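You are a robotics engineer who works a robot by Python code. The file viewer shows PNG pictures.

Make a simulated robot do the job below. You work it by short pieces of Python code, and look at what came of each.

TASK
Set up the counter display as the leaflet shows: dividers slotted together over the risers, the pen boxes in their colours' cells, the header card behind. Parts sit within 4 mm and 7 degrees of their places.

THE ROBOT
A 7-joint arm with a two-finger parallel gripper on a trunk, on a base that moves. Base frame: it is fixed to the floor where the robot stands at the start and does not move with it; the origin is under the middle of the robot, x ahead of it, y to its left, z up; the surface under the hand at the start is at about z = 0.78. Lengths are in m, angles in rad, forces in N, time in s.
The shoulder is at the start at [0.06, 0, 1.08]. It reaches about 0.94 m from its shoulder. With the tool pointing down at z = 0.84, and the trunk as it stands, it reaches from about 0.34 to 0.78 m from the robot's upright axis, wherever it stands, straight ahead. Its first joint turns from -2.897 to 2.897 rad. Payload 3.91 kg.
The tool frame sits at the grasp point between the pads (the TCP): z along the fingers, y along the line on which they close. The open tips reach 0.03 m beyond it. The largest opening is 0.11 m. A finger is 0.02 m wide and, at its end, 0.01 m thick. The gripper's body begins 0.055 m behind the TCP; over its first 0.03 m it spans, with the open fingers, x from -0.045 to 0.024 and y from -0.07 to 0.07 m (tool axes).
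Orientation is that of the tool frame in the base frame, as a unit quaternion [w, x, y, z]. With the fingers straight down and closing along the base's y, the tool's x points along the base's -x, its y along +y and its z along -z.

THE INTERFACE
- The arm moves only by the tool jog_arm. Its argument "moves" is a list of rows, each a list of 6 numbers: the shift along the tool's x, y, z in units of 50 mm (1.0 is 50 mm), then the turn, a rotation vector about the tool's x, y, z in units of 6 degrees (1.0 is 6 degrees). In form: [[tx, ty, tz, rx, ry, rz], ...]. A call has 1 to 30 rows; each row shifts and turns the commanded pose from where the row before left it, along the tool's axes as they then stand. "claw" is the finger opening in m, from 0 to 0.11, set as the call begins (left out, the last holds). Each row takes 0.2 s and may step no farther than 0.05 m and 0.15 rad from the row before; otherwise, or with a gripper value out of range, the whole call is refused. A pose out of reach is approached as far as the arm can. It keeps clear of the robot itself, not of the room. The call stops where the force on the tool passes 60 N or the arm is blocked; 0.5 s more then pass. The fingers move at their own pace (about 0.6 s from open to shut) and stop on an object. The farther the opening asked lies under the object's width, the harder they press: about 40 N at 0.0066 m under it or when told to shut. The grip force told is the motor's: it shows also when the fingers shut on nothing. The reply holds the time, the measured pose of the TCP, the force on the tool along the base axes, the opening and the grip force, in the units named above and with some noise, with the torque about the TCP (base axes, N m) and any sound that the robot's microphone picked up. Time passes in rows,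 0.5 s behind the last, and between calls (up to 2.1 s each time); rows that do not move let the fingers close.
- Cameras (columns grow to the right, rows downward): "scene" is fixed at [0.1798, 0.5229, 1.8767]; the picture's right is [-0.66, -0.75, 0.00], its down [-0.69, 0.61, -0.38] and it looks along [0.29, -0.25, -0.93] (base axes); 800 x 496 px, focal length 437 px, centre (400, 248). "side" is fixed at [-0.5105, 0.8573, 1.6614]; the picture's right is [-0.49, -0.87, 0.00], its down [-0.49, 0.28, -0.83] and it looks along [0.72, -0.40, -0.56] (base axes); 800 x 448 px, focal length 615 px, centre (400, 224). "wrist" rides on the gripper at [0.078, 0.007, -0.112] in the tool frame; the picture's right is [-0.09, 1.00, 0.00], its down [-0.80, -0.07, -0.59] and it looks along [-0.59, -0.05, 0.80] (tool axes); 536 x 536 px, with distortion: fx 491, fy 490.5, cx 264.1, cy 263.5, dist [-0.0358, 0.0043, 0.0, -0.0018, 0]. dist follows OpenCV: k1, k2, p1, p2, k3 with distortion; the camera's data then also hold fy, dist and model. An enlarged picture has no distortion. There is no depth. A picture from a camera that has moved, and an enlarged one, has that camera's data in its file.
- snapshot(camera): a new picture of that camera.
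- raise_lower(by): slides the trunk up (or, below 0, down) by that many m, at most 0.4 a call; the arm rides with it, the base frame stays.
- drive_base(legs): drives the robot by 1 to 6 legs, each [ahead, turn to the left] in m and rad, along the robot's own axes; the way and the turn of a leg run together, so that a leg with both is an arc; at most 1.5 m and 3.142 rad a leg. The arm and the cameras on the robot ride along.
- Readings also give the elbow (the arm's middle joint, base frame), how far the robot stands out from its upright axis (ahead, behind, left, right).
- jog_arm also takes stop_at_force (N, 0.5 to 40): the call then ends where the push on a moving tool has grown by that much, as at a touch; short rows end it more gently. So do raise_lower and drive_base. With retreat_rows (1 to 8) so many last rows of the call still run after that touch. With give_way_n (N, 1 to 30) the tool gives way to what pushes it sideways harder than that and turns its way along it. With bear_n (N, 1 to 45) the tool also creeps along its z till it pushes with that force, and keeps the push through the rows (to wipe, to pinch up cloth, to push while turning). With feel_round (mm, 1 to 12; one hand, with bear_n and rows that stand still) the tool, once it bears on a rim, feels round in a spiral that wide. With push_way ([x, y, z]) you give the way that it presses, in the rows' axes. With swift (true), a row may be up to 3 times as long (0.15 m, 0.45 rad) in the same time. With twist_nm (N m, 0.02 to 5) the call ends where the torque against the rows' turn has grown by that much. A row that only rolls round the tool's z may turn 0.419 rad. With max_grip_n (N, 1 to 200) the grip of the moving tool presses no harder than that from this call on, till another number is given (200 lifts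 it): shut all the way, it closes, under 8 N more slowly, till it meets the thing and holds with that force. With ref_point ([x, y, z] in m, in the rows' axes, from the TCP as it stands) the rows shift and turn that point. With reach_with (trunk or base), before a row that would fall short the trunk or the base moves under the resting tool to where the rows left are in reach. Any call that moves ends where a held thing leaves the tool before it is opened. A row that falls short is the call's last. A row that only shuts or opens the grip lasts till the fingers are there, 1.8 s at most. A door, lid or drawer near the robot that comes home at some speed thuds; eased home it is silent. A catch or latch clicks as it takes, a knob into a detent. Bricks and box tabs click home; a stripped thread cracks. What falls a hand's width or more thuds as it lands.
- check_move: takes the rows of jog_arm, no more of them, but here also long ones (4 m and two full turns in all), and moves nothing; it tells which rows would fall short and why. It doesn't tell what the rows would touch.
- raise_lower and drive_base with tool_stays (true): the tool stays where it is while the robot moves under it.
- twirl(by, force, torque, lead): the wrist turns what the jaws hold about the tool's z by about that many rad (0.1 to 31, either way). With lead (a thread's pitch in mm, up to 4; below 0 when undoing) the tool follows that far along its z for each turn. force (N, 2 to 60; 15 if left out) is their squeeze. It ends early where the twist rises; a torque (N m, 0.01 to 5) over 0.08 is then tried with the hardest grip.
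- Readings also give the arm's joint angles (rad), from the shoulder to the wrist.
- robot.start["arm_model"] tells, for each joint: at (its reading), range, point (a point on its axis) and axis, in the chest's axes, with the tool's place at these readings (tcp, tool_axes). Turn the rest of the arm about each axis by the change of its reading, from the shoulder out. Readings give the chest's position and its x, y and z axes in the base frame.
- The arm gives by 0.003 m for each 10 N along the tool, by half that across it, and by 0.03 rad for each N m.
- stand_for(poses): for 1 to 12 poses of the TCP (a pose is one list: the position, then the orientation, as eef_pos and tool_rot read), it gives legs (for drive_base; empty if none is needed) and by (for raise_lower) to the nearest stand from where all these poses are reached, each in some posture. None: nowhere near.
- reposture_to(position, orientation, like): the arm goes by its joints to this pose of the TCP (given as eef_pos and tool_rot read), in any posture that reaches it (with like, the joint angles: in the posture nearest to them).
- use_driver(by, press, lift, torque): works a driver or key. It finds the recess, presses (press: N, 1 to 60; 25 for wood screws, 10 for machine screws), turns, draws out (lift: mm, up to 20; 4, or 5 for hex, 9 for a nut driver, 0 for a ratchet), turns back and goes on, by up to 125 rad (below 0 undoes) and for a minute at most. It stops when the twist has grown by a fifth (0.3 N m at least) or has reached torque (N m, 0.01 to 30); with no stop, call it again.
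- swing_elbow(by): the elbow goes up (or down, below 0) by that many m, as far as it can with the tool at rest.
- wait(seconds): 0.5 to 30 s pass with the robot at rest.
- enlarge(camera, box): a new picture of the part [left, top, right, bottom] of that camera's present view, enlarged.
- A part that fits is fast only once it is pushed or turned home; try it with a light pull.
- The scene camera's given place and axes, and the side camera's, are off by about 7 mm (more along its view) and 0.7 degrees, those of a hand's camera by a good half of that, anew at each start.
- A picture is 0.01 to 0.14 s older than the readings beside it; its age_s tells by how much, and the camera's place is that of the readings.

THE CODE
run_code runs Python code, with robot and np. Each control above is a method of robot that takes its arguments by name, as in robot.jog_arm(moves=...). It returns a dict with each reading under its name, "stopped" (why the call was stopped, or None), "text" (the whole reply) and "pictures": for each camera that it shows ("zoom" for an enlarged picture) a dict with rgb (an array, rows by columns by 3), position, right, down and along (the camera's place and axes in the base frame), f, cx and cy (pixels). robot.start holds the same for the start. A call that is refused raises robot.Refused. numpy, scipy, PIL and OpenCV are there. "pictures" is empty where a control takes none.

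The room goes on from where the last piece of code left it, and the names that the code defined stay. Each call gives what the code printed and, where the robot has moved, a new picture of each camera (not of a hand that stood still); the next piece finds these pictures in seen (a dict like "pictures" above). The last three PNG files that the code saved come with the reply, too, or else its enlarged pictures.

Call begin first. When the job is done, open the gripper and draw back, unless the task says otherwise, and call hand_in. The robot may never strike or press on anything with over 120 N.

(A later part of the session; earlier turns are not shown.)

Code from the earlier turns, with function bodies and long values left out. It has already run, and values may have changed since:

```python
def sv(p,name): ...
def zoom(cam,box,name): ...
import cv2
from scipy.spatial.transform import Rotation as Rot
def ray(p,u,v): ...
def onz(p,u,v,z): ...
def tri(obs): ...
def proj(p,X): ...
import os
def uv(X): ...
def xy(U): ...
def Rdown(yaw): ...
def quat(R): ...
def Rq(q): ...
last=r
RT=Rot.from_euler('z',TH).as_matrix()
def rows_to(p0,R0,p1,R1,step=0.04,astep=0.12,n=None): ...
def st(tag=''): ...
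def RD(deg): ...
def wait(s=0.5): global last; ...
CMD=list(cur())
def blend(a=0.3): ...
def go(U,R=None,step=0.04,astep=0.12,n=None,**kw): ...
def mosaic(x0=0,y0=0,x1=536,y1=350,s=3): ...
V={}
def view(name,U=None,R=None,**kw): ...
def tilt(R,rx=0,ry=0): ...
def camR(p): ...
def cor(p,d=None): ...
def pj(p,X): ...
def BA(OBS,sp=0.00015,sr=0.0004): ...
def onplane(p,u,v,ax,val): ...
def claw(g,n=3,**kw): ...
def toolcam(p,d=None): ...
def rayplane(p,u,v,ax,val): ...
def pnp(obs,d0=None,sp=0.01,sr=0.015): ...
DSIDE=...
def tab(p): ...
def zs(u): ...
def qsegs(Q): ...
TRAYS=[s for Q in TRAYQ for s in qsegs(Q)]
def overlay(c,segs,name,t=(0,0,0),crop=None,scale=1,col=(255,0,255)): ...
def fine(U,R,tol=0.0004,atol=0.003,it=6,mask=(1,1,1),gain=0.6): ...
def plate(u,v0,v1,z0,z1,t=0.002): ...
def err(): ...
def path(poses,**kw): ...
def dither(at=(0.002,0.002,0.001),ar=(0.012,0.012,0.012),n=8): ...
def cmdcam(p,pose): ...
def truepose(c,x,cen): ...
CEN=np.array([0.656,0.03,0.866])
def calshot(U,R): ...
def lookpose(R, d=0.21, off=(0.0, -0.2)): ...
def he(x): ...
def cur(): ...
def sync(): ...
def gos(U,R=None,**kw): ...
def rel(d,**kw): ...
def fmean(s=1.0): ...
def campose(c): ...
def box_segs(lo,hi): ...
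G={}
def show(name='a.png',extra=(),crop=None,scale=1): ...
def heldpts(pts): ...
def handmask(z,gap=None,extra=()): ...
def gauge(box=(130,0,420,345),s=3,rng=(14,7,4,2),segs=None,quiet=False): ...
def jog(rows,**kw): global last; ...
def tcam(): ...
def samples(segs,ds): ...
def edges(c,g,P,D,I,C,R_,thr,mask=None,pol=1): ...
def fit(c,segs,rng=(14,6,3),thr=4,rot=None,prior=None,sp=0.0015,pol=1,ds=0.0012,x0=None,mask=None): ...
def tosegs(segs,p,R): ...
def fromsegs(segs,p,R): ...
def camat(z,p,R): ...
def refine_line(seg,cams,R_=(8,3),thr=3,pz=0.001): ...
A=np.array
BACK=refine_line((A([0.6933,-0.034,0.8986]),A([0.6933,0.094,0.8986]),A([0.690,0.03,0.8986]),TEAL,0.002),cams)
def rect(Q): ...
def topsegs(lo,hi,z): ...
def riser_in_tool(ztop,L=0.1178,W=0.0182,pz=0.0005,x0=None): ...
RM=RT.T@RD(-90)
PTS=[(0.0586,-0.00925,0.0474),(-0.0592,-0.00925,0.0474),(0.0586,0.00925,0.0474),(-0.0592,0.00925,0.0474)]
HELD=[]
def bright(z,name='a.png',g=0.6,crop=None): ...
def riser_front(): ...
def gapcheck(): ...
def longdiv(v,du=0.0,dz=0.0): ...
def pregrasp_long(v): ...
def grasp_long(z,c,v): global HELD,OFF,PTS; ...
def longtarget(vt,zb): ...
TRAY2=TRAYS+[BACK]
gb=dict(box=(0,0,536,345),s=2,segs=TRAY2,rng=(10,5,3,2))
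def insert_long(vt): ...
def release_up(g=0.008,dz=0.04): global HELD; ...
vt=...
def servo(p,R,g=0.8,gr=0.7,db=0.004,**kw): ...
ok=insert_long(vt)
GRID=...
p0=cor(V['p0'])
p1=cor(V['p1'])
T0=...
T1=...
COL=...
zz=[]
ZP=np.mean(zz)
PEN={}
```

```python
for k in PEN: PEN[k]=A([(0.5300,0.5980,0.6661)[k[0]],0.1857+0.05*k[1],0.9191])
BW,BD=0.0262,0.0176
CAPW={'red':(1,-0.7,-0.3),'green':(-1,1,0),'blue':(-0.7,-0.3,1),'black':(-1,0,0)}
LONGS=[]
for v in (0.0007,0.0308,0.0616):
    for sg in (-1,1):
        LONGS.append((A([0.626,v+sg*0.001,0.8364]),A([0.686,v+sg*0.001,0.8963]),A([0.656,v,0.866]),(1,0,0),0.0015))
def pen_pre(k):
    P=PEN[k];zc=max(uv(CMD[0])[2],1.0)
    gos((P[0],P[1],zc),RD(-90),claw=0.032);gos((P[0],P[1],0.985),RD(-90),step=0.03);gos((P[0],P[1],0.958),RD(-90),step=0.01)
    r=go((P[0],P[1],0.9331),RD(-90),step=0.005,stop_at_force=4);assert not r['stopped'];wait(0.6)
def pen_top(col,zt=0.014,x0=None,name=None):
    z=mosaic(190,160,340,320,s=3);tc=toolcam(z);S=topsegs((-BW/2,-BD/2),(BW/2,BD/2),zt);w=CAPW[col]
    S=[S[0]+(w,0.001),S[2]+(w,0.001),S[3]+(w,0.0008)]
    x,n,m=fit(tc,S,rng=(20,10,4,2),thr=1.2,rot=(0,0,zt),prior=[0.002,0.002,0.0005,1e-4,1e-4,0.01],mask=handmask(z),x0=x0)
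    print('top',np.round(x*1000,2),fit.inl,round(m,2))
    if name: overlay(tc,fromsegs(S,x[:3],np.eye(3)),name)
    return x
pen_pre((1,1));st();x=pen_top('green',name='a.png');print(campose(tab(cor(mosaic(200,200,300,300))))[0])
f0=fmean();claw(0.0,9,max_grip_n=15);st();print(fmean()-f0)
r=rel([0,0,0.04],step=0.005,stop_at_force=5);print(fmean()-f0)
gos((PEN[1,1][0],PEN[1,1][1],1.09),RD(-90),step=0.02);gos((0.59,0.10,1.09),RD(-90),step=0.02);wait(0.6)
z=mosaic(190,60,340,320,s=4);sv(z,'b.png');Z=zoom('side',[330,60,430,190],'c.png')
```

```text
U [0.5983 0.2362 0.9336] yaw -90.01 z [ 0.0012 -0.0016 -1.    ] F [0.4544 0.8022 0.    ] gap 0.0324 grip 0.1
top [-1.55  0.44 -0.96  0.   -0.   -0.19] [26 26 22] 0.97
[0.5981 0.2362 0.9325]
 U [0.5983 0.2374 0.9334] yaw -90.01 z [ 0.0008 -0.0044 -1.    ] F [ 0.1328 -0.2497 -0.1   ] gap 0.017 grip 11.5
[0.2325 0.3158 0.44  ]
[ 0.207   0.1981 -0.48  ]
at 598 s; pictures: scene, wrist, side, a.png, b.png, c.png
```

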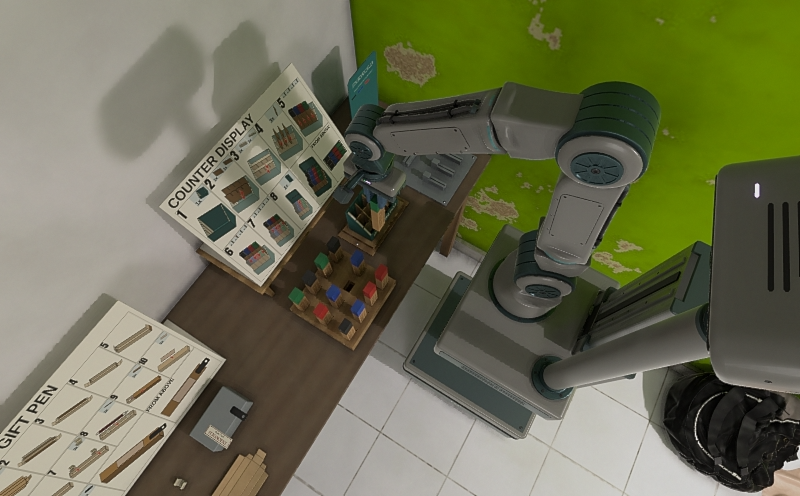

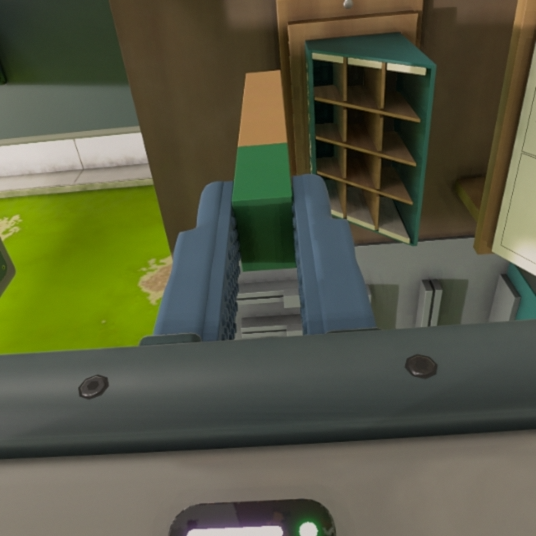

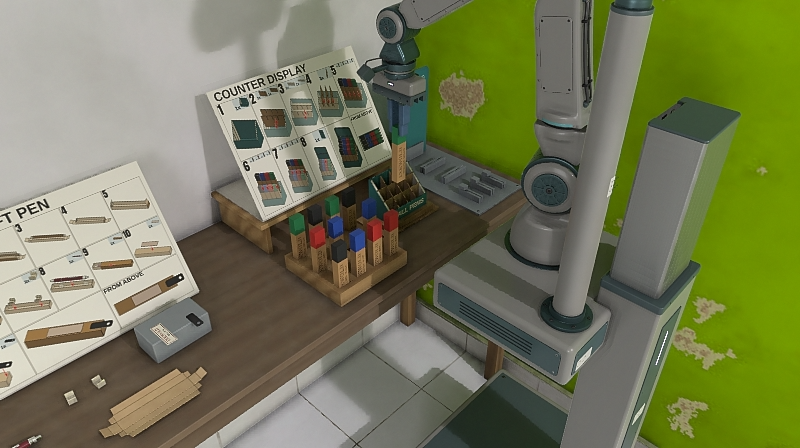

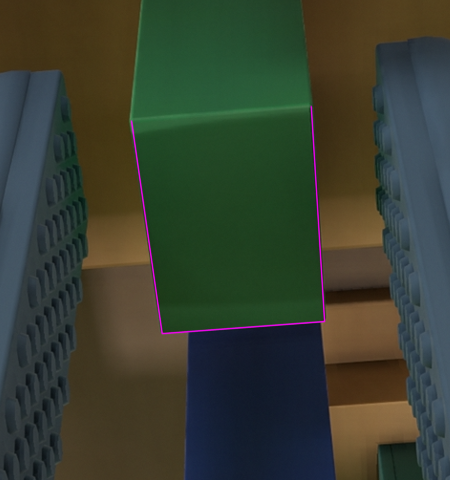

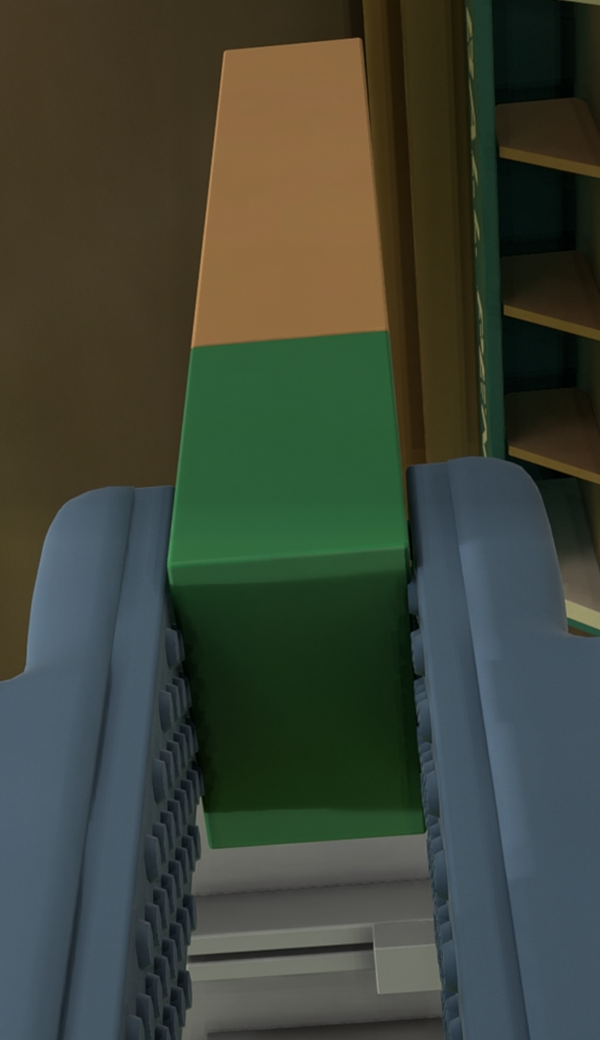

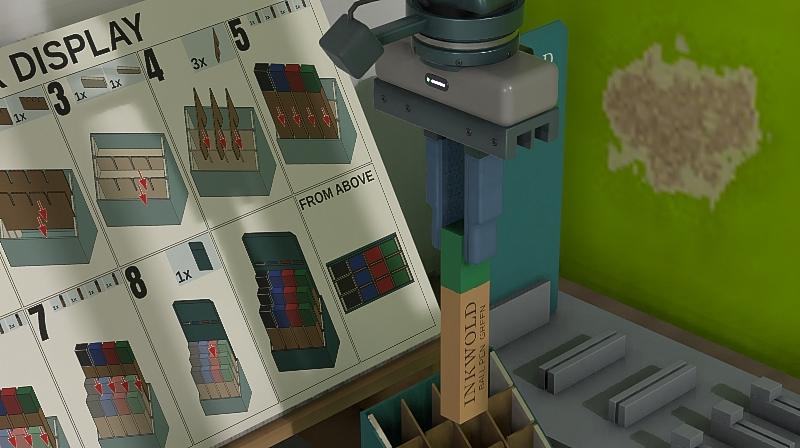

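```python
Zc=tab(cor(Z,DSIDE));p,R=cur();p=uv(p);R=RT.T@R
for px in [(461,236),(461,293),(460,424),(487,411)]:
    o,d=ray(Zc,*px);o=R.T@(o-p);d=R.T@d;print(px,o+d*(-0.0088-o[1])/d[1])
tc=toolcam(z)
for (a,b) in [((224,51),(361,38)),((192,349),(387,331)),((168,564),(408,546)),((210,849),(424,833))]:
    for zt in (0.014,0.054,0.149):
        qa,qb=rayplane(tc,*a,2,zt),rayplane(tc,*b,2,zt)
        if abs(qb[1]-qa[1]-0.0176)<0.002: print(zt,qa*1000,qb*1000,(qb-qa)[1]*1000)
```

```text
(461, 236) [ 0.0126 -0.0088  0.0119]
(461, 293) [ 0.0123 -0.0088  0.051 ]
(460, 424) [ 0.0126 -0.0088  0.146 ]
(487, 411) [-0.0131 -0.0088  0.1472]
0.149 [ 11.2157  -8.4804 149.    ] [ 11.2135   9.2711 149.    ] 17.751503355214748
0.054 [10.6716 -8.8513 54.    ] [10.7654  8.8196 54.    ] 17.670858173612643
0.014 [10.7731 -9.0011 14.    ] [10.6426  8.7686 14.    ] 17.769751473695855
0.014 [-15.8186  -8.9858  14.    ] [-15.8005   8.5682  14.    ] 17.55399342203476
at 598 s; pictures: none, as the robot has not moved
```

```python
BW,BD,BL,ZT=0.026,0.01745,0.133,0.012
PLACED=[]
def pen_inhand(col,name=None):
    global HELD,FOOT,HX
    wait(0.6);z=mosaic(205,55,325,295,s=4);tc=toolcam(z);xn=BW/2;zb=ZT+BL;zc=ZT+0.040;m=A([xn,0,0.1])
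    P=lambda x,y,zz:A([x,y,zz]);kw=(1,0,0) if col in('green','blue','black') else (0,1,0)
    S=[(P(xn,-BD/2,zc),P(xn,-BD/2,zb),m,(1,0,0),0.003),(P(xn,BD/2,zc),P(xn,BD/2,zb),m,(1,0,0),0.003),(P(xn,-BD/2,zb),P(xn,BD/2,zb),m,(1,0,0),0.0007),(P(xn,-BD/2,zc),P(xn,BD/2,zc),m,kw,0.0007),(P(-xn,-BD/2,ZT),P(-xn,BD/2,ZT),P(0,0,ZT),CAPW[col] if col!='black' else (-1,-1,-1),0.001)]
    cen=A([0,0,0.02])
    x,n,mm=fit(tc,S,rng=(30,16,8,4,2),thr=1.5,rot=cen,prior=[0.002,0.0003,0.0005,0.002,0.003,1e-4])
    Rx=Rot.from_rotvec(x[3:]).as_matrix();T=lambda q:Rx@(q-cen)+cen+x[:3]
    HELD=[tuple(T(q) for q in s) for s in box_segs((-BW/2,-BD/2,ZT),(BW/2,BD/2,zb))];FOOT=T(A([0,0,zb]));HX=Rx
    print('in hand',np.round(x*1000,1),fit.inl,round(mm,2),'foot',np.round(FOOT*1000,2))
    if name: overlay(tc,HELD,name,scale=0.6)
    return fit.inl
def gauge(box=(130,0,420,345),s=3,rng=(14,7,4,2),segs=None,quiet=False):
    wait(0.6);z=mosaic(*box,s=s);c=tab(cor(z));mk=handmask(z,extra=[HELD]).astype(np.uint8)
    for B in PLACED:
        m2=np.zeros_like(mk);cv2.fillConvexPoly(m2,cv2.convexHull(pj(c,np.array(B)).astype(np.int32)),1);mk|=cv2.dilate(m2,np.ones((13,13),np.uint8))
    x,n,m=fit(c,TRAYS if segs is None else segs,rng=rng,rot=CEN,prior=[0.0008]*3+[0.0015]*3,mask=mk>0)
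    pt,Rt=truepose(c,x,CEN);G.update(z=z,c=c,x=x,p=pt,R=Rt,n=n)
    if not quiet: print('gauge n',n,'m %.2f'%m,'p',np.round(pt*1000,2),'x',np.round(x*1000,1))
    return pt,Rt
CU=(0.6337,0.6554,0.6770);CV={'green':-0.0147,'red':0.01575,'blue':0.0462,'black':0.0765};FLOOR=(0.7897,0.8113,0.8327);MOUTH=(0.8547,0.8767,0.8986)
TRAY3=TRAYS+[BACK]+LONGS;gp=dict(box=(110,0,430,320),segs=TRAY3)
def foot(): return G['R']@FOOT+G['p']
def lean(): return (G['R']@HX)[:2,2]*1000
def footto(row,col,zb,g=0.75,**kw):
    d=A([CU[row],CV[col],zb])-foot();d[:2]*=g
    return rel(d,**kw)
def over(row,col):
    global f0
    zc=uv(CMD[0])[2];T=A([CU[row],CV[col],MOUTH[row]+0.022])-RM@FOOT
    gos((T[0],T[1],zc),RD(-90),step=0.025);gos((T[0],T[1],min(zc-0.005,T[2]+0.02)),RD(-90),step=0.012);f0=fmean()
    r=go(T,RD(-90),step=0.004,stop_at_force=3);assert not r['stopped']
    gauge(**gp);print(np.round(foot()*1000,1),np.round(lean(),1))
    r=footto(row,col,MOUTH[row]+0.005,step=0.003,stop_at_force=3);assert not r['stopped']
    gauge(**gp);print(np.round(foot()*1000,1),np.round(lean(),1),'want',CU[row]*1000,CV[col]*1000)
pen_inhand('green','a.png');over(0,'green');show('b.png',extra=[BACK]+LONGS)
```

```text
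in hand [-1.4  0.1  0.  -1.6  6.   0. ] [31 31 24 24 17] 0.5 foot [ -0.62   0.33 145.02]
gauge n 242 m 0.26 p [ 633.55  -15.35 1021.4 ] x [-0.1  0.3 -0.4  0.2 -0.1 -0. ]
[633.8 -16.1 876.4] [1.2 5.1]
gauge n 266 m 0.26 p [ 633.92  -12.81 1005.07] x [-0.7  0.7 -1.5  0.5 -0.2 -0.3]
[634.  -13.8 860.1] [0.3 3.4] want 633.7 -14.7
at 608 s; pictures: scene, wrist, side, a.png, b.png
```

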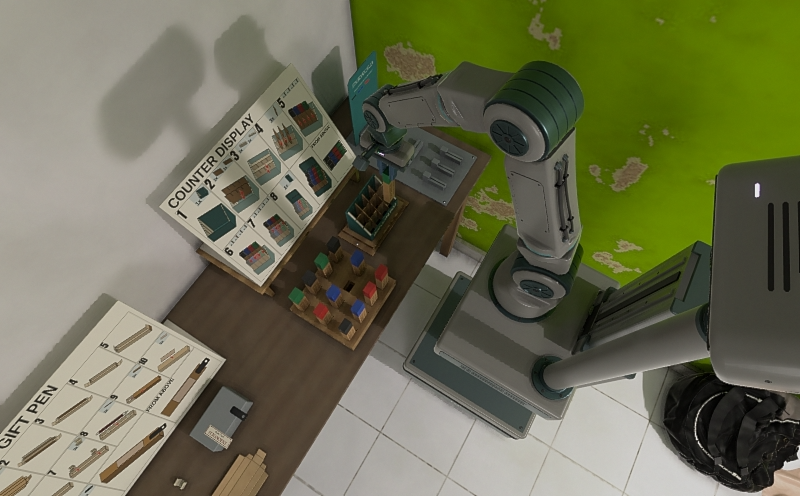

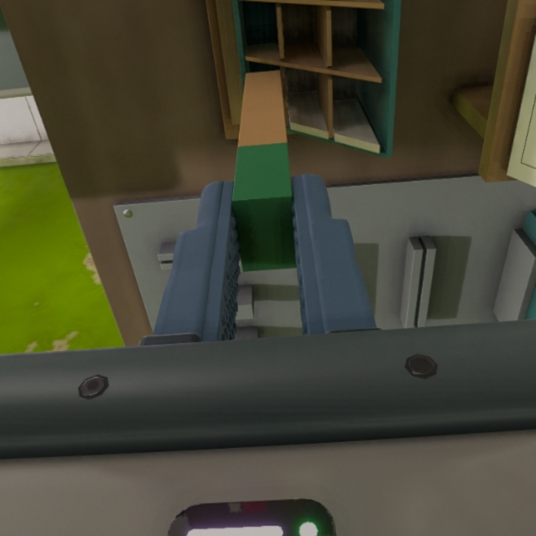

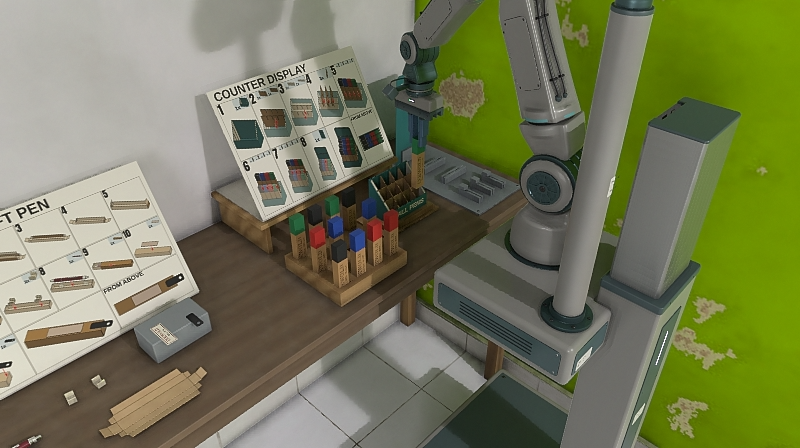

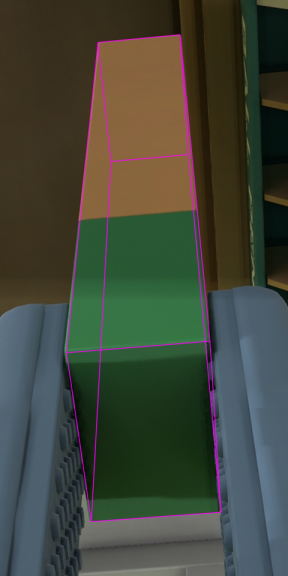

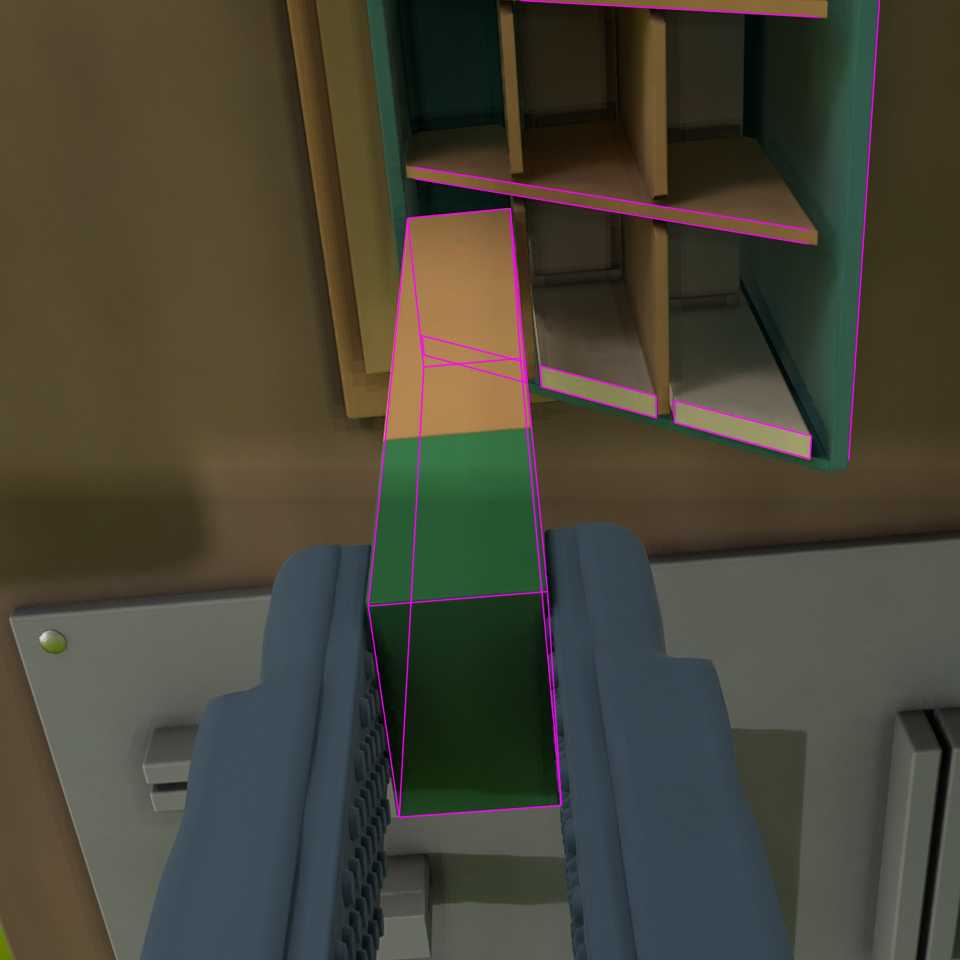

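```python
def footto(row,col,zb,g=0.5,**kw):
    d=A([CU[row],CV[col],zb])-foot();d[:2]*=g*(abs(d[:2])>0.0004)
    return rel(d,**kw)
def sink(row,col):
    r=footto(row,col,MOUTH[row]+0.002,step=0.001,stop_at_force=2.5);gauge(**gp,quiet=True);print(np.round(foot()*1000,1),G['n'])
    if r['stopped']: return False
    r=rel([0,0,-0.027],step=0.0015,stop_at_force=2.5);gauge(**gp,quiet=True);print(np.round(foot()*1000,1),G['n'],fmean(0.6)-f0)
    if r['stopped']: return False
    r=footto(row,col,FLOOR[row]+0.005,step=0.004,stop_at_force=3);print(fmean(0.6)-f0)
    if r['stopped']: gauge(**gp);print(np.round(foot()*1000,1));return False
    r=rel([0,0,-0.010],step=0.0006,stop_at_force=2.5);gauge(**gp,quiet=True);print('seat',np.round(foot()*1000,1),np.round(lean(),1),G['n'],fmean(0.6)-f0)
    return bool(r['stopped']) and abs(foot()[2]-FLOOR[row])<0.0025
ok=sink(0,'green');print(ok);show('a.png',extra=[BACK]+LONGS,scale=0.7)
```

```text
[633.6 -13.8 857. ] 274
[634.1 -13.8 830. ] 319 [ 0.0319 -0.1352  0.07  ]
[-0.2192  0.0356 -0.04  ]
STOPPED: stopped in row 9: the force on the tool changed by as much as was asked; the commanded pose now lies on the ro
seat [633.7 -15.1 791.3] [-2.2  1.8] 243 [0.0085 0.1647 0.57  ]
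True
at 622 s; pictures: scene, wrist, side, a.png
```

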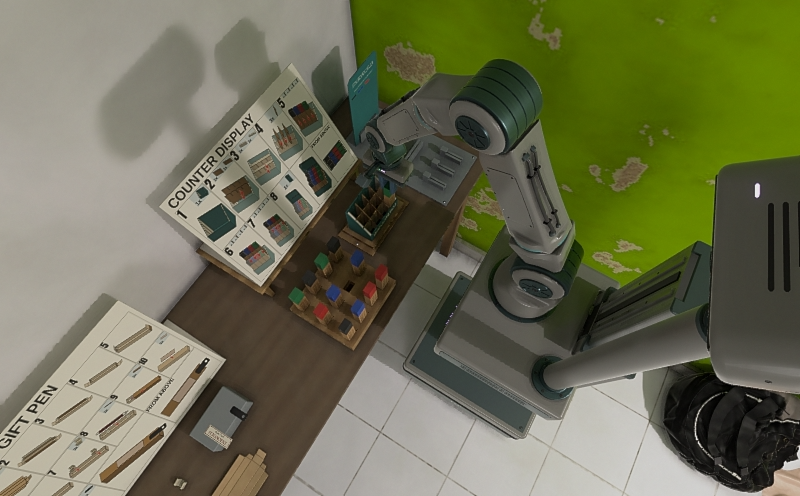

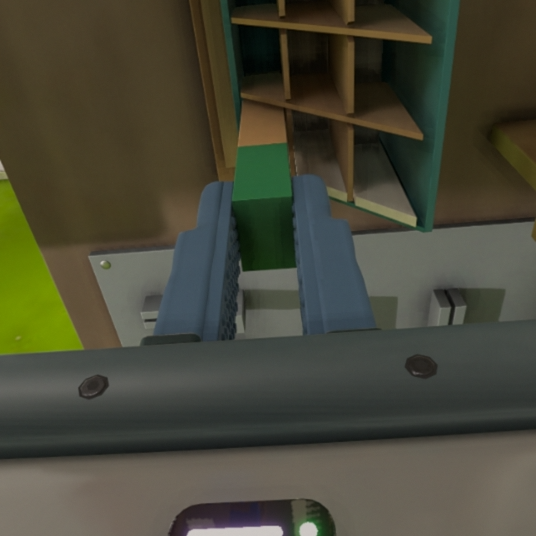

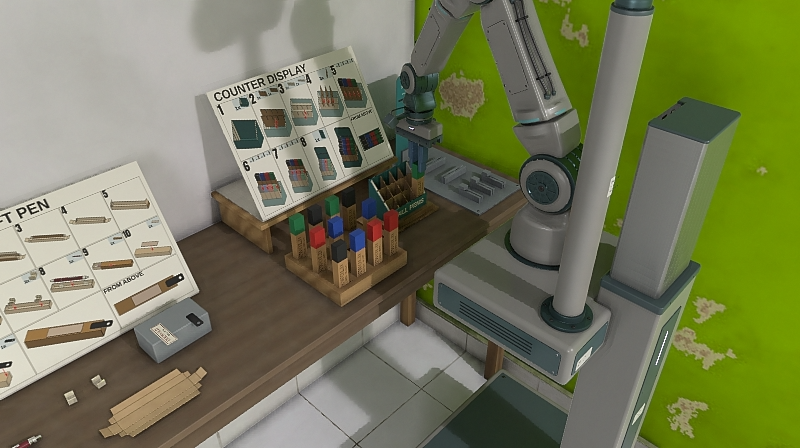

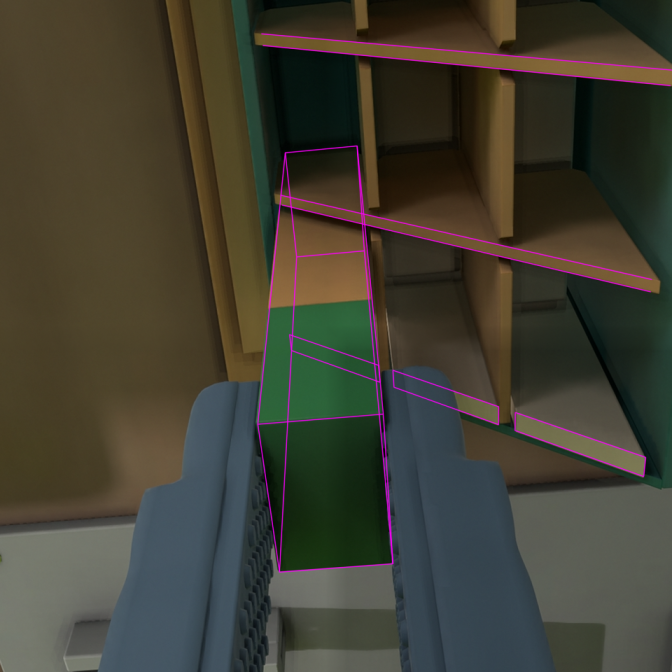

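```python
ZT,BL=0.0125,0.134
def pen_release(row,col):
    global HELD
    claw(0.027,4);HELD=[];r=rel([0,0,0.028],step=0.007,stop_at_force=4);sync()
    PLACED.append([[CU[row]+a*BD/2,CV[col]+b*BW/2,zz] for a in (-1,1) for b in (-1,1) for zz in (MOUTH[row]-0.01,FLOOR[row]+BL)])
    p=uv(CMD[0]);gos((p[0],p[1],max(p[2]+0.02,1.01)),RD(-90))
def pen_fetch(k,row,name=None):
    col=COL[k];zc=max(1.09,FLOOR[row]+BL+0.012+0.147)
    pen_pre(k)
    f0=fmean(0.6);claw(0.0,9,max_grip_n=15);print(k,col,'gap',last['finger_gap'],last['gripper_force'],fmean(0.6)-f0)
    assert 0.016<last['finger_gap']<0.0185
    r=rel([0,0,0.04],step=0.005,stop_at_force=5);assert not r['stopped']
    gos((PEN[k][0],PEN[k][1],zc),RD(-90),step=0.025);gos((0.575,0.10,zc),RD(-90),step=0.025)
    inl=pen_inhand(col,name);assert inl[2]>12 and inl[0]+inl[1]>35 and abs(FOOT[0])<0.004 and abs(FOOT[1])<0.0015
def pen_cycle(k,row,name='a.png',name2=None):
    col=COL[k];pen_fetch(k,row,name2);over(row,col)
    e=foot()[:2]-A([CU[row],CV[col]])
    ok=abs(e).max()<0.002 and sink(row,col);print('==',row,col,ok)
    show(name,extra=[BACK]+LONGS,scale=0.55)
    if ok: pen_release(row,col)
    return ok
pen_release(0,'green')
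ok=pen_cycle((0,0),0,'a.png','b.png')
```

```text
(0, 0) red gap 0.0173 12.0 [0.3016 0.3365 0.09  ]
in hand [ 0.5  0.1  0.6 -0.7  0.9  0. ] [31 31 24 24 17] 0.74 foot [  0.59   0.17 147.12]
gauge n 307 m 0.24 p [ 632.96   14.28 1024.67] x [-0.3  0.1  1.   0.4 -0.4 -1.3]
[632.8  14.9 877.6] [-1.8  1. ]
gauge n 237 m 0.25 p [ 633.82   15.24 1006.81] x [-1.6  0.1 -0.4 -0.  -0.3  0.4]
[634.5  16.1 859.7] [3.9 2.7] want 633.7 15.75
[633.8  15.9 856.5] 240
[633.7  15.9 830.7] 274 [-0.2872 -0.1527  0.34  ]
[-0.2962  0.3311  0.13  ]
STOPPED: stopped in row 9: the force on the tool changed by as much as was asked; the commanded pose now lies on the ro
seat [633.8  15.5 790.9] [-1. -1.] 244 [ 0.0953 -0.2697  0.59  ]
== 0 red True
at 667 s; pictures: scene, wrist, side, b.png, a.png
```

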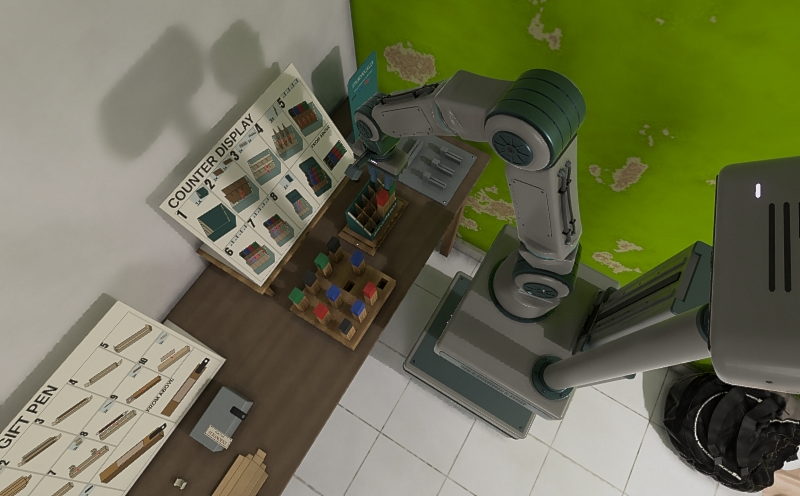

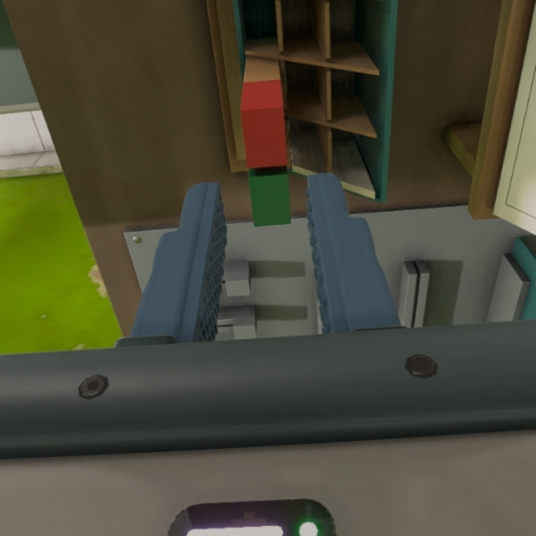

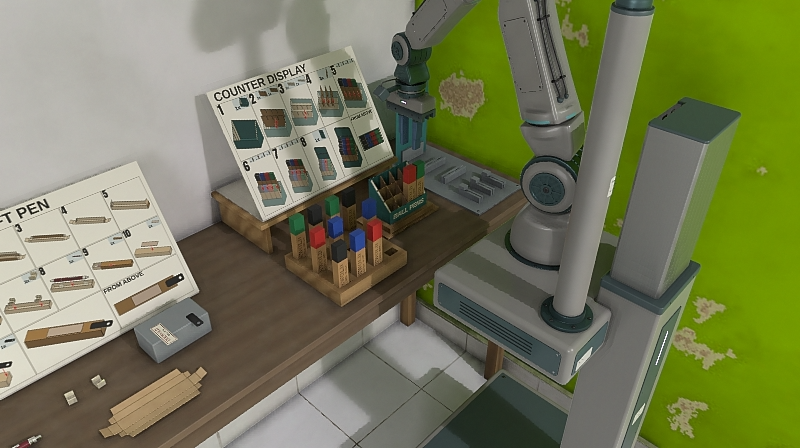

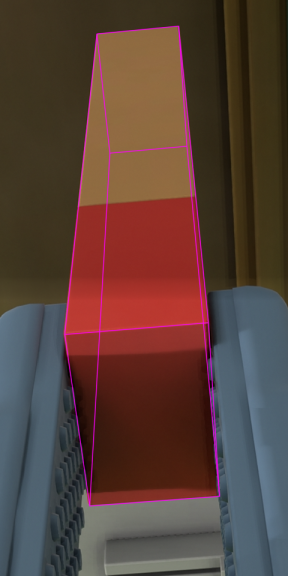

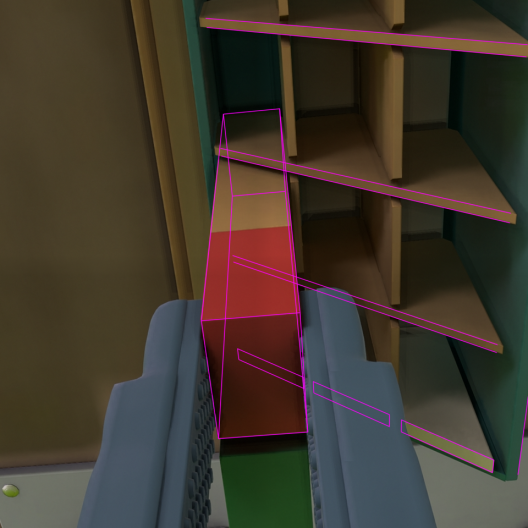

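```python
BL=0.135
ok=pen_cycle((0,2),0,'a.png')
if ok: ok=pen_cycle((0,3),0,'b.png','c.png')
```

```text
(0, 2) blue gap 0.017 11.1 [ 0.4009 -0.0912  0.09  ]
in hand [-0.6  0.3 -0.2 -3.4  1.2  0. ] [30 31 24 24 17] 0.28 foot [ -0.45   0.73 147.25]
gauge n 269 m 0.02 p [ 633.5    45.82 1023.82] x [ 0.8  0.4  0.8  0.7 -0.4 -1. ]
[634.2  45.7 876.6] [3.1 3.2]
gauge n 259 m 0.24 p [ 633.75   45.45 1007.41] x [-1.   0.8 -0.3  0.9 -0.6 -0.9]
[634.3  45.3 860.2] [2.5 3.1] want 633.7 46.199999999999996
[633.5  46.6 856.3] 287
[634.   46.3 830.5] 326 [-0.4537  0.4315 -0.12  ]
[-0.3432  0.3141 -0.29  ]
STOPPED: stopped in row 11: the force on the tool changed by as much as was asked; the commanded pose now lies on the r
seat [634.1  46.7 789.5] [3.3 1. ] 273 [-0.3533  0.2126  0.37  ]
== 0 blue True
(0, 3) black gap 0.0172 12.1 [0.2439 0.1137 0.3   ]
in hand [ 0.3 -0.   0.3  0.2 -0.7  0. ] [31 31 24 24 17] 0.52 foot [  0.25  -0.04 147.79]
gauge n 307 m 0.25 p [ 634.84   75.74 1024.59] x [-0.1  0.2 -0.9 -0.   0.1  0.6]
[635.   75.9 876.8] [ 1.4 -1.3]
gauge n 293 m 0.49 p [ 633.46   75.89 1007.27] x [-1.2 -0.4  0.1  0.  -0.1  0.3]
[633.7  76.  859.5] [ 2.  -1.9] want 633.7 76.5
[634.1  76.4 857.6] 288
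[634.7  76.  829.3] 236 [ 0.2255 -0.2885  0.23  ]
[ 0.0897 -0.4248 -0.21  ]
STOPPED: stopped in row 14: the force on the tool changed by as much as was asked; the commanded pose now lies on the r
seat [631.   76.8 788.4] [-4.4 -5.8] 136 [ 0.4672 -0.2161  0.87  ]
== 0 black True
at 755 s; pictures: scene, wrist, side, a.png, c.png, b.png
```

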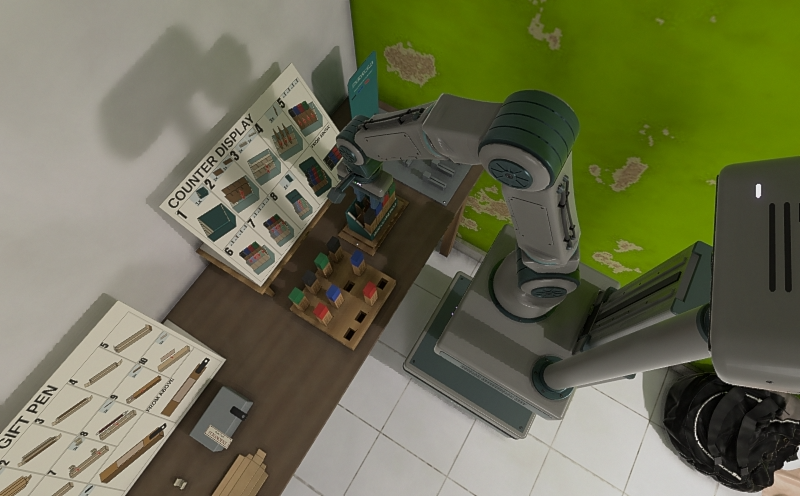

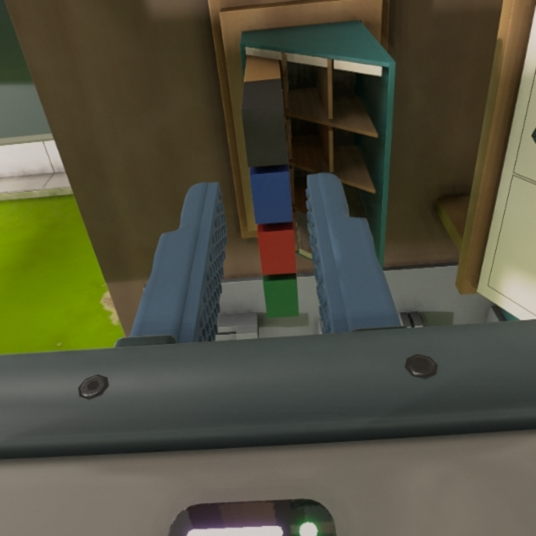

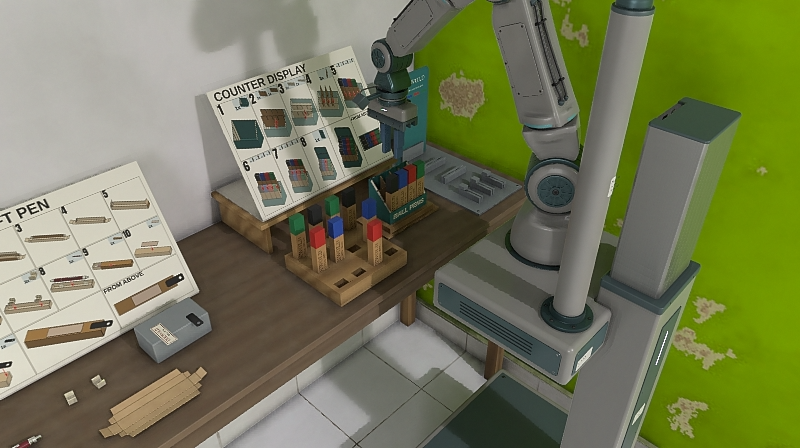

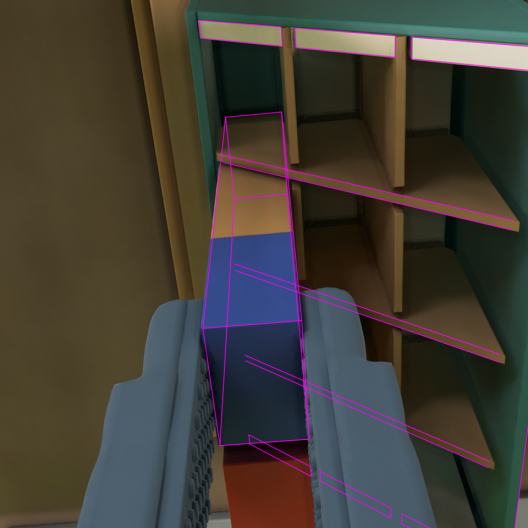

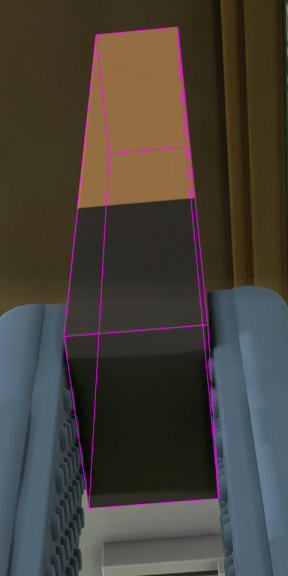

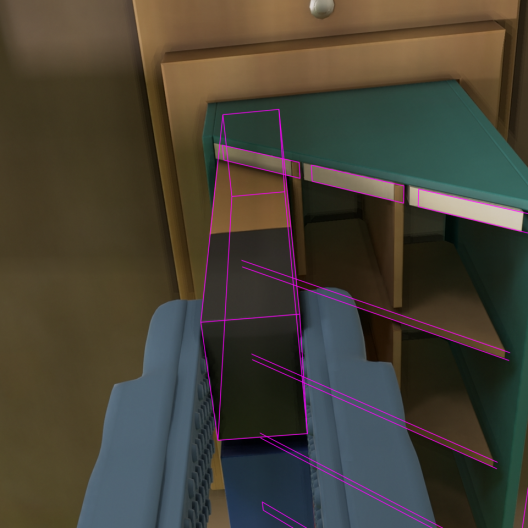

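```python
def gauge(box=(130,0,420,345),s=3,rng=(14,7,4,2),segs=None,quiet=False):
    wait(0.6);z=mosaic(*box,s=s);c=tab(cor(z));mk=handmask(z,extra=[HELD]).astype(np.uint8)
    for B in PLACED:
        m2=np.zeros_like(mk);cv2.fillConvexPoly(m2,cv2.convexHull(pj(c,np.array(B)).astype(np.int32)),1);mk|=cv2.dilate(m2,np.ones((13,13),np.uint8))
    best=None
    for du,rg in ((-0.0004,rng),(-0.0012,rng[1:]),(0.0005,rng[1:])):
        x,n,m=fit(c,TRAYS if segs is None else segs,rng=rg,rot=CEN,prior=[0.0008]*3+[0.0015]*3,mask=mk>0,x0=[du,0.0002,0,0,0,0])
        if best is None or n>best[1]: best=(x,n,m)
    x,n,m=best
    pt,Rt=truepose(c,x,CEN);G.update(z=z,c=c,x=x,p=pt,R=Rt,n=n)
    if not quiet: print('gauge n',n,'m %.2f'%m,'x',np.round(x*1000,1))
    return pt,Rt
BL=0.1347
ok=pen_cycle((2,1),1,'a.png')
if ok: ok=pen_cycle((0,1),1,'b.png')
```

```text
(2, 1) green gap 0.0172 11.8 [-0.2711 -0.5445  0.77  ]
in hand [ 0.   0.2 -0.2 -1.6  3.5  0. ] [31 31 24 24 17] 0.32 foot [  0.46   0.37 146.95]
gauge n 127 m 0.33 x [ 0.3 -0.4  0.3 -0.5  0.2  0.5]
[656.6 -15.3 899.4] [-1.6 -1.9]
gauge n 119 m 0.26 x [ 0.8  0.4 -0.3 -0.2  0.2  0.5]
[655.8 -15.2 881. ] [2.2 0.5] want 655.4 -14.7
[656.8 -14.2 877.8] 107
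[656.  -14.6 852.2] 142 [0.3932 0.0889 0.42  ]
[ 0.311  -0.4193  0.04  ]
STOPPED: stopped in row 11: the force on the tool changed by as much as was asked; the commanded pose now lies on the r
seat [655.7 -14.7 811.6] [0.9 0.2] 106 [ 0.51   -0.2814  0.71  ]
== 1 green True
(0, 1) red gap 0.0172 12.6 [0.0069 0.2279 0.38  ]
in hand [-1.1  0.1 -0.2 -0.8 -5.8  0. ] [31 31 24 24 17] 0.3 foot [ -1.8    0.21 147.  ]
gauge n 132 m 0.02 x [-0.9  0.7  0.1 -0.1 -0.2 -0.4]
[655.9  15.2 897.8] [-4.8 -5.5]
gauge n 99 m 0.02 x [-1.1  0.5 -0.6 -0.  -0.  -0. ]
[655.8  15.6 881.5] [-1.7 -5.7] want 655.4 15.75
[656.2  15.9 879.7] 108
[655.6  16.5 853.1] 118 [ 0.255   0.0475 -0.37  ]
[ 0.0805  0.195  -0.35  ]
STOPPED: stopped in row 9: the force on the tool changed by as much as was asked; the commanded pose now lies on the ro
seat [656.1  16.8 812.1] [ 0.3 -1.9] 107 [ 0.6022 -0.0482  0.41  ]
== 1 red True
at 841 s; pictures: scene, wrist, side, a.png, b.png
```

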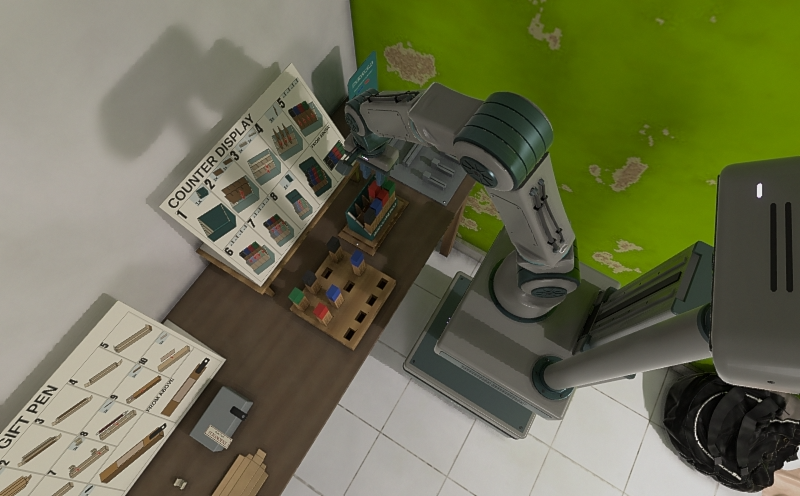

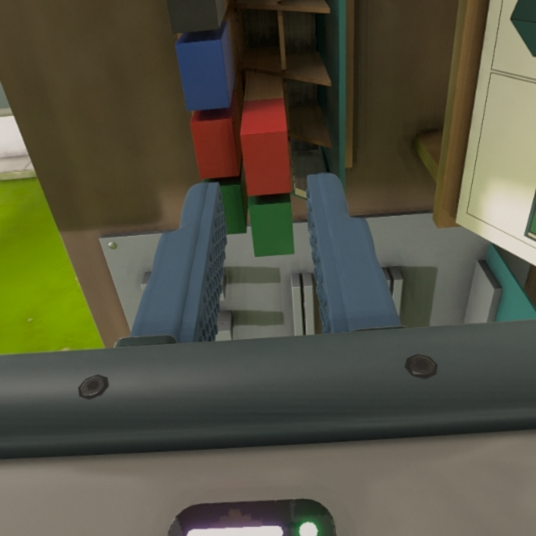

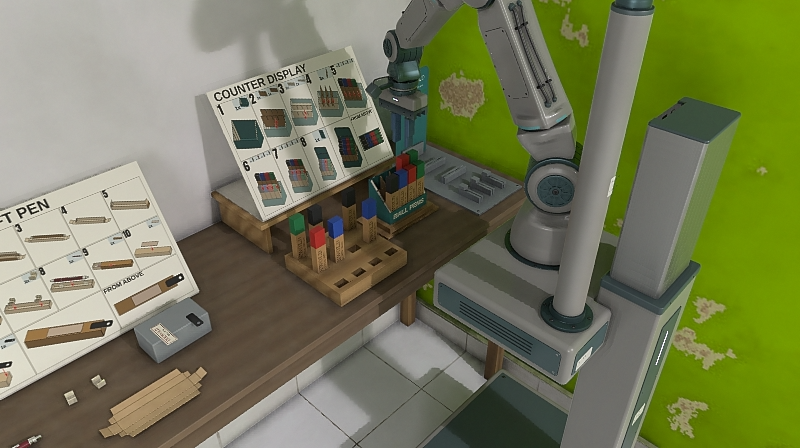

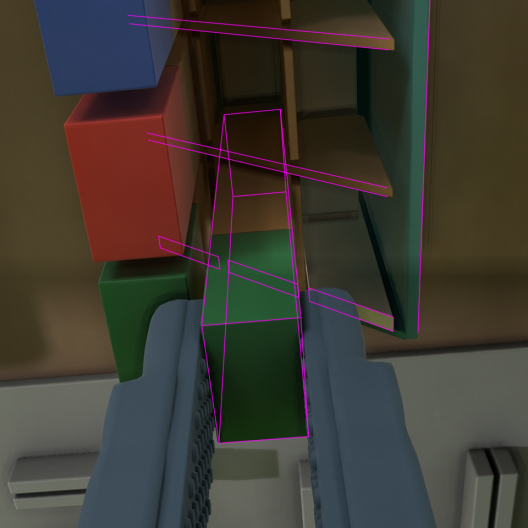

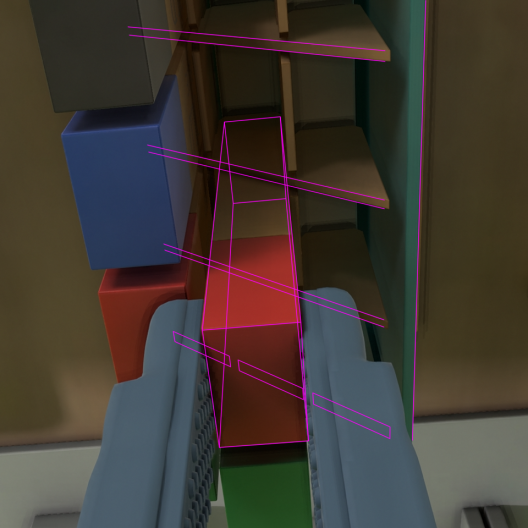

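```python
ok=pen_cycle((1,0),1,'a.png')
if ok: ok=pen_cycle((2,0),1,'b.png')
if ok:
    gos((0.683,0.065,1.03),RD(-90),claw=0.07);gauge(box=(100,0,340,345),s=3,segs=TRAY3);bright(G['z'],'c.png');gapcheck()
```

```text
(1, 0) blue gap 0.0174 12.3 [0.3932 0.0889 0.57  ]
in hand [-0.7  0.3 -0.2 -3.7  1.6  0. ] [28 31 24 24 17] 0.26 foot [ -0.54   0.8  146.95]
gauge n 124 m 0.24 x [-0.1 -0.4 -0.5 -0.3  0.2  0.7]
[655.9  46.8 899.5] [3.8 3. ]
gauge n 110 m 0.23 x [-1.6  0.4 -0.7 -0.4  0.1  0.4]
[656.1  46.6 880.7] [0.7 4.5] want 655.4 46.199999999999996
[655.7  46.7 879. ] 120
[655.7  46.  852. ] 150 [0.2195 0.2048 0.25  ]
[0.1701 0.2826 0.25  ]
STOPPED: stopped in row 10: the force on the tool changed by as much as was asked; the commanded pose now lies on the r
seat [656.   45.9 811.5] [ 3.4 -0.9] 208 [-0.0693  0.1153  1.18  ]
== 1 blue True
(2, 0) black gap 0.0172 12.2 [-0.0465  0.0874  0.46  ]
in hand [-1.1  0.1 -0.2 -0.8  2.5  0. ] [31 31 24 24 17] 0.48 foot [ -0.78   0.2  147.03]
gauge n 217 m 0.50 x [-0.4  1.4 -0.3 -0.1 -0.   0.3]
[655.6  76.6 898.3] [1.8 5.7]
gauge n 197 m 0.52 x [-0.4  0.9 -0.4 -0.3 -0.   0.1]
[655.8  76.7 881.2] [1.  4.7] want 655.4 76.5
[655.6  76.2 879.1] 196
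[656.1  76.5 853.1] 152 [ 0.1453 -0.2431 -0.29  ]
[-0.0237 -0.3169 -0.03  ]
STOPPED: stopped in row 10: the force on the tool changed by as much as was asked; the commanded pose now lies on the r
seat [655.9  76.4 811.4] [0.6 3.2] 127 [ 0.0833 -0.5483  0.7   ]
== 1 black True
gauge n 259 m 0.27 x [-0.8  1.3  0.5  0.1  0.   0. ]
0.07 [37, 37, 36, 33, 29, 24, 25, 17, 2, 0, 1, 0, 0, 0, 0, 0, 0, 0, 0, 0, 0, 0, 2, 26, 38, 36, 43, 45, 43]
0.03 [23, 23, 22, 21, 20, 20, 23, 18, 5, 0, 0, 0, 0, 0, 0, 0, 0, 0, 0, 0, 0, 0, 5, 25, 34, 30, 34, 39, 39]
-0.02 [25, 25, 25, 25, 25, 25, 24, 23, 23, 30, 37, 36, 24, 14, 11, 11, 11, 11, 11, 11, 12, 10, 9, 21, 32, 29, 27, 30, 32]
[684.5  684.75 685.   685.25 685.5  685.75 686.   686.25 686.5  686.75 687.   687.25 687.5  687.75 688.   688.25 688.5  688.75 689.   689.25 689.5
 689.75 690.   690.25 690.5  690.75 691.   691.25 691.5 ]
at 925 s; pictures: scene, wrist, side, a.png, b.png, c.png
```

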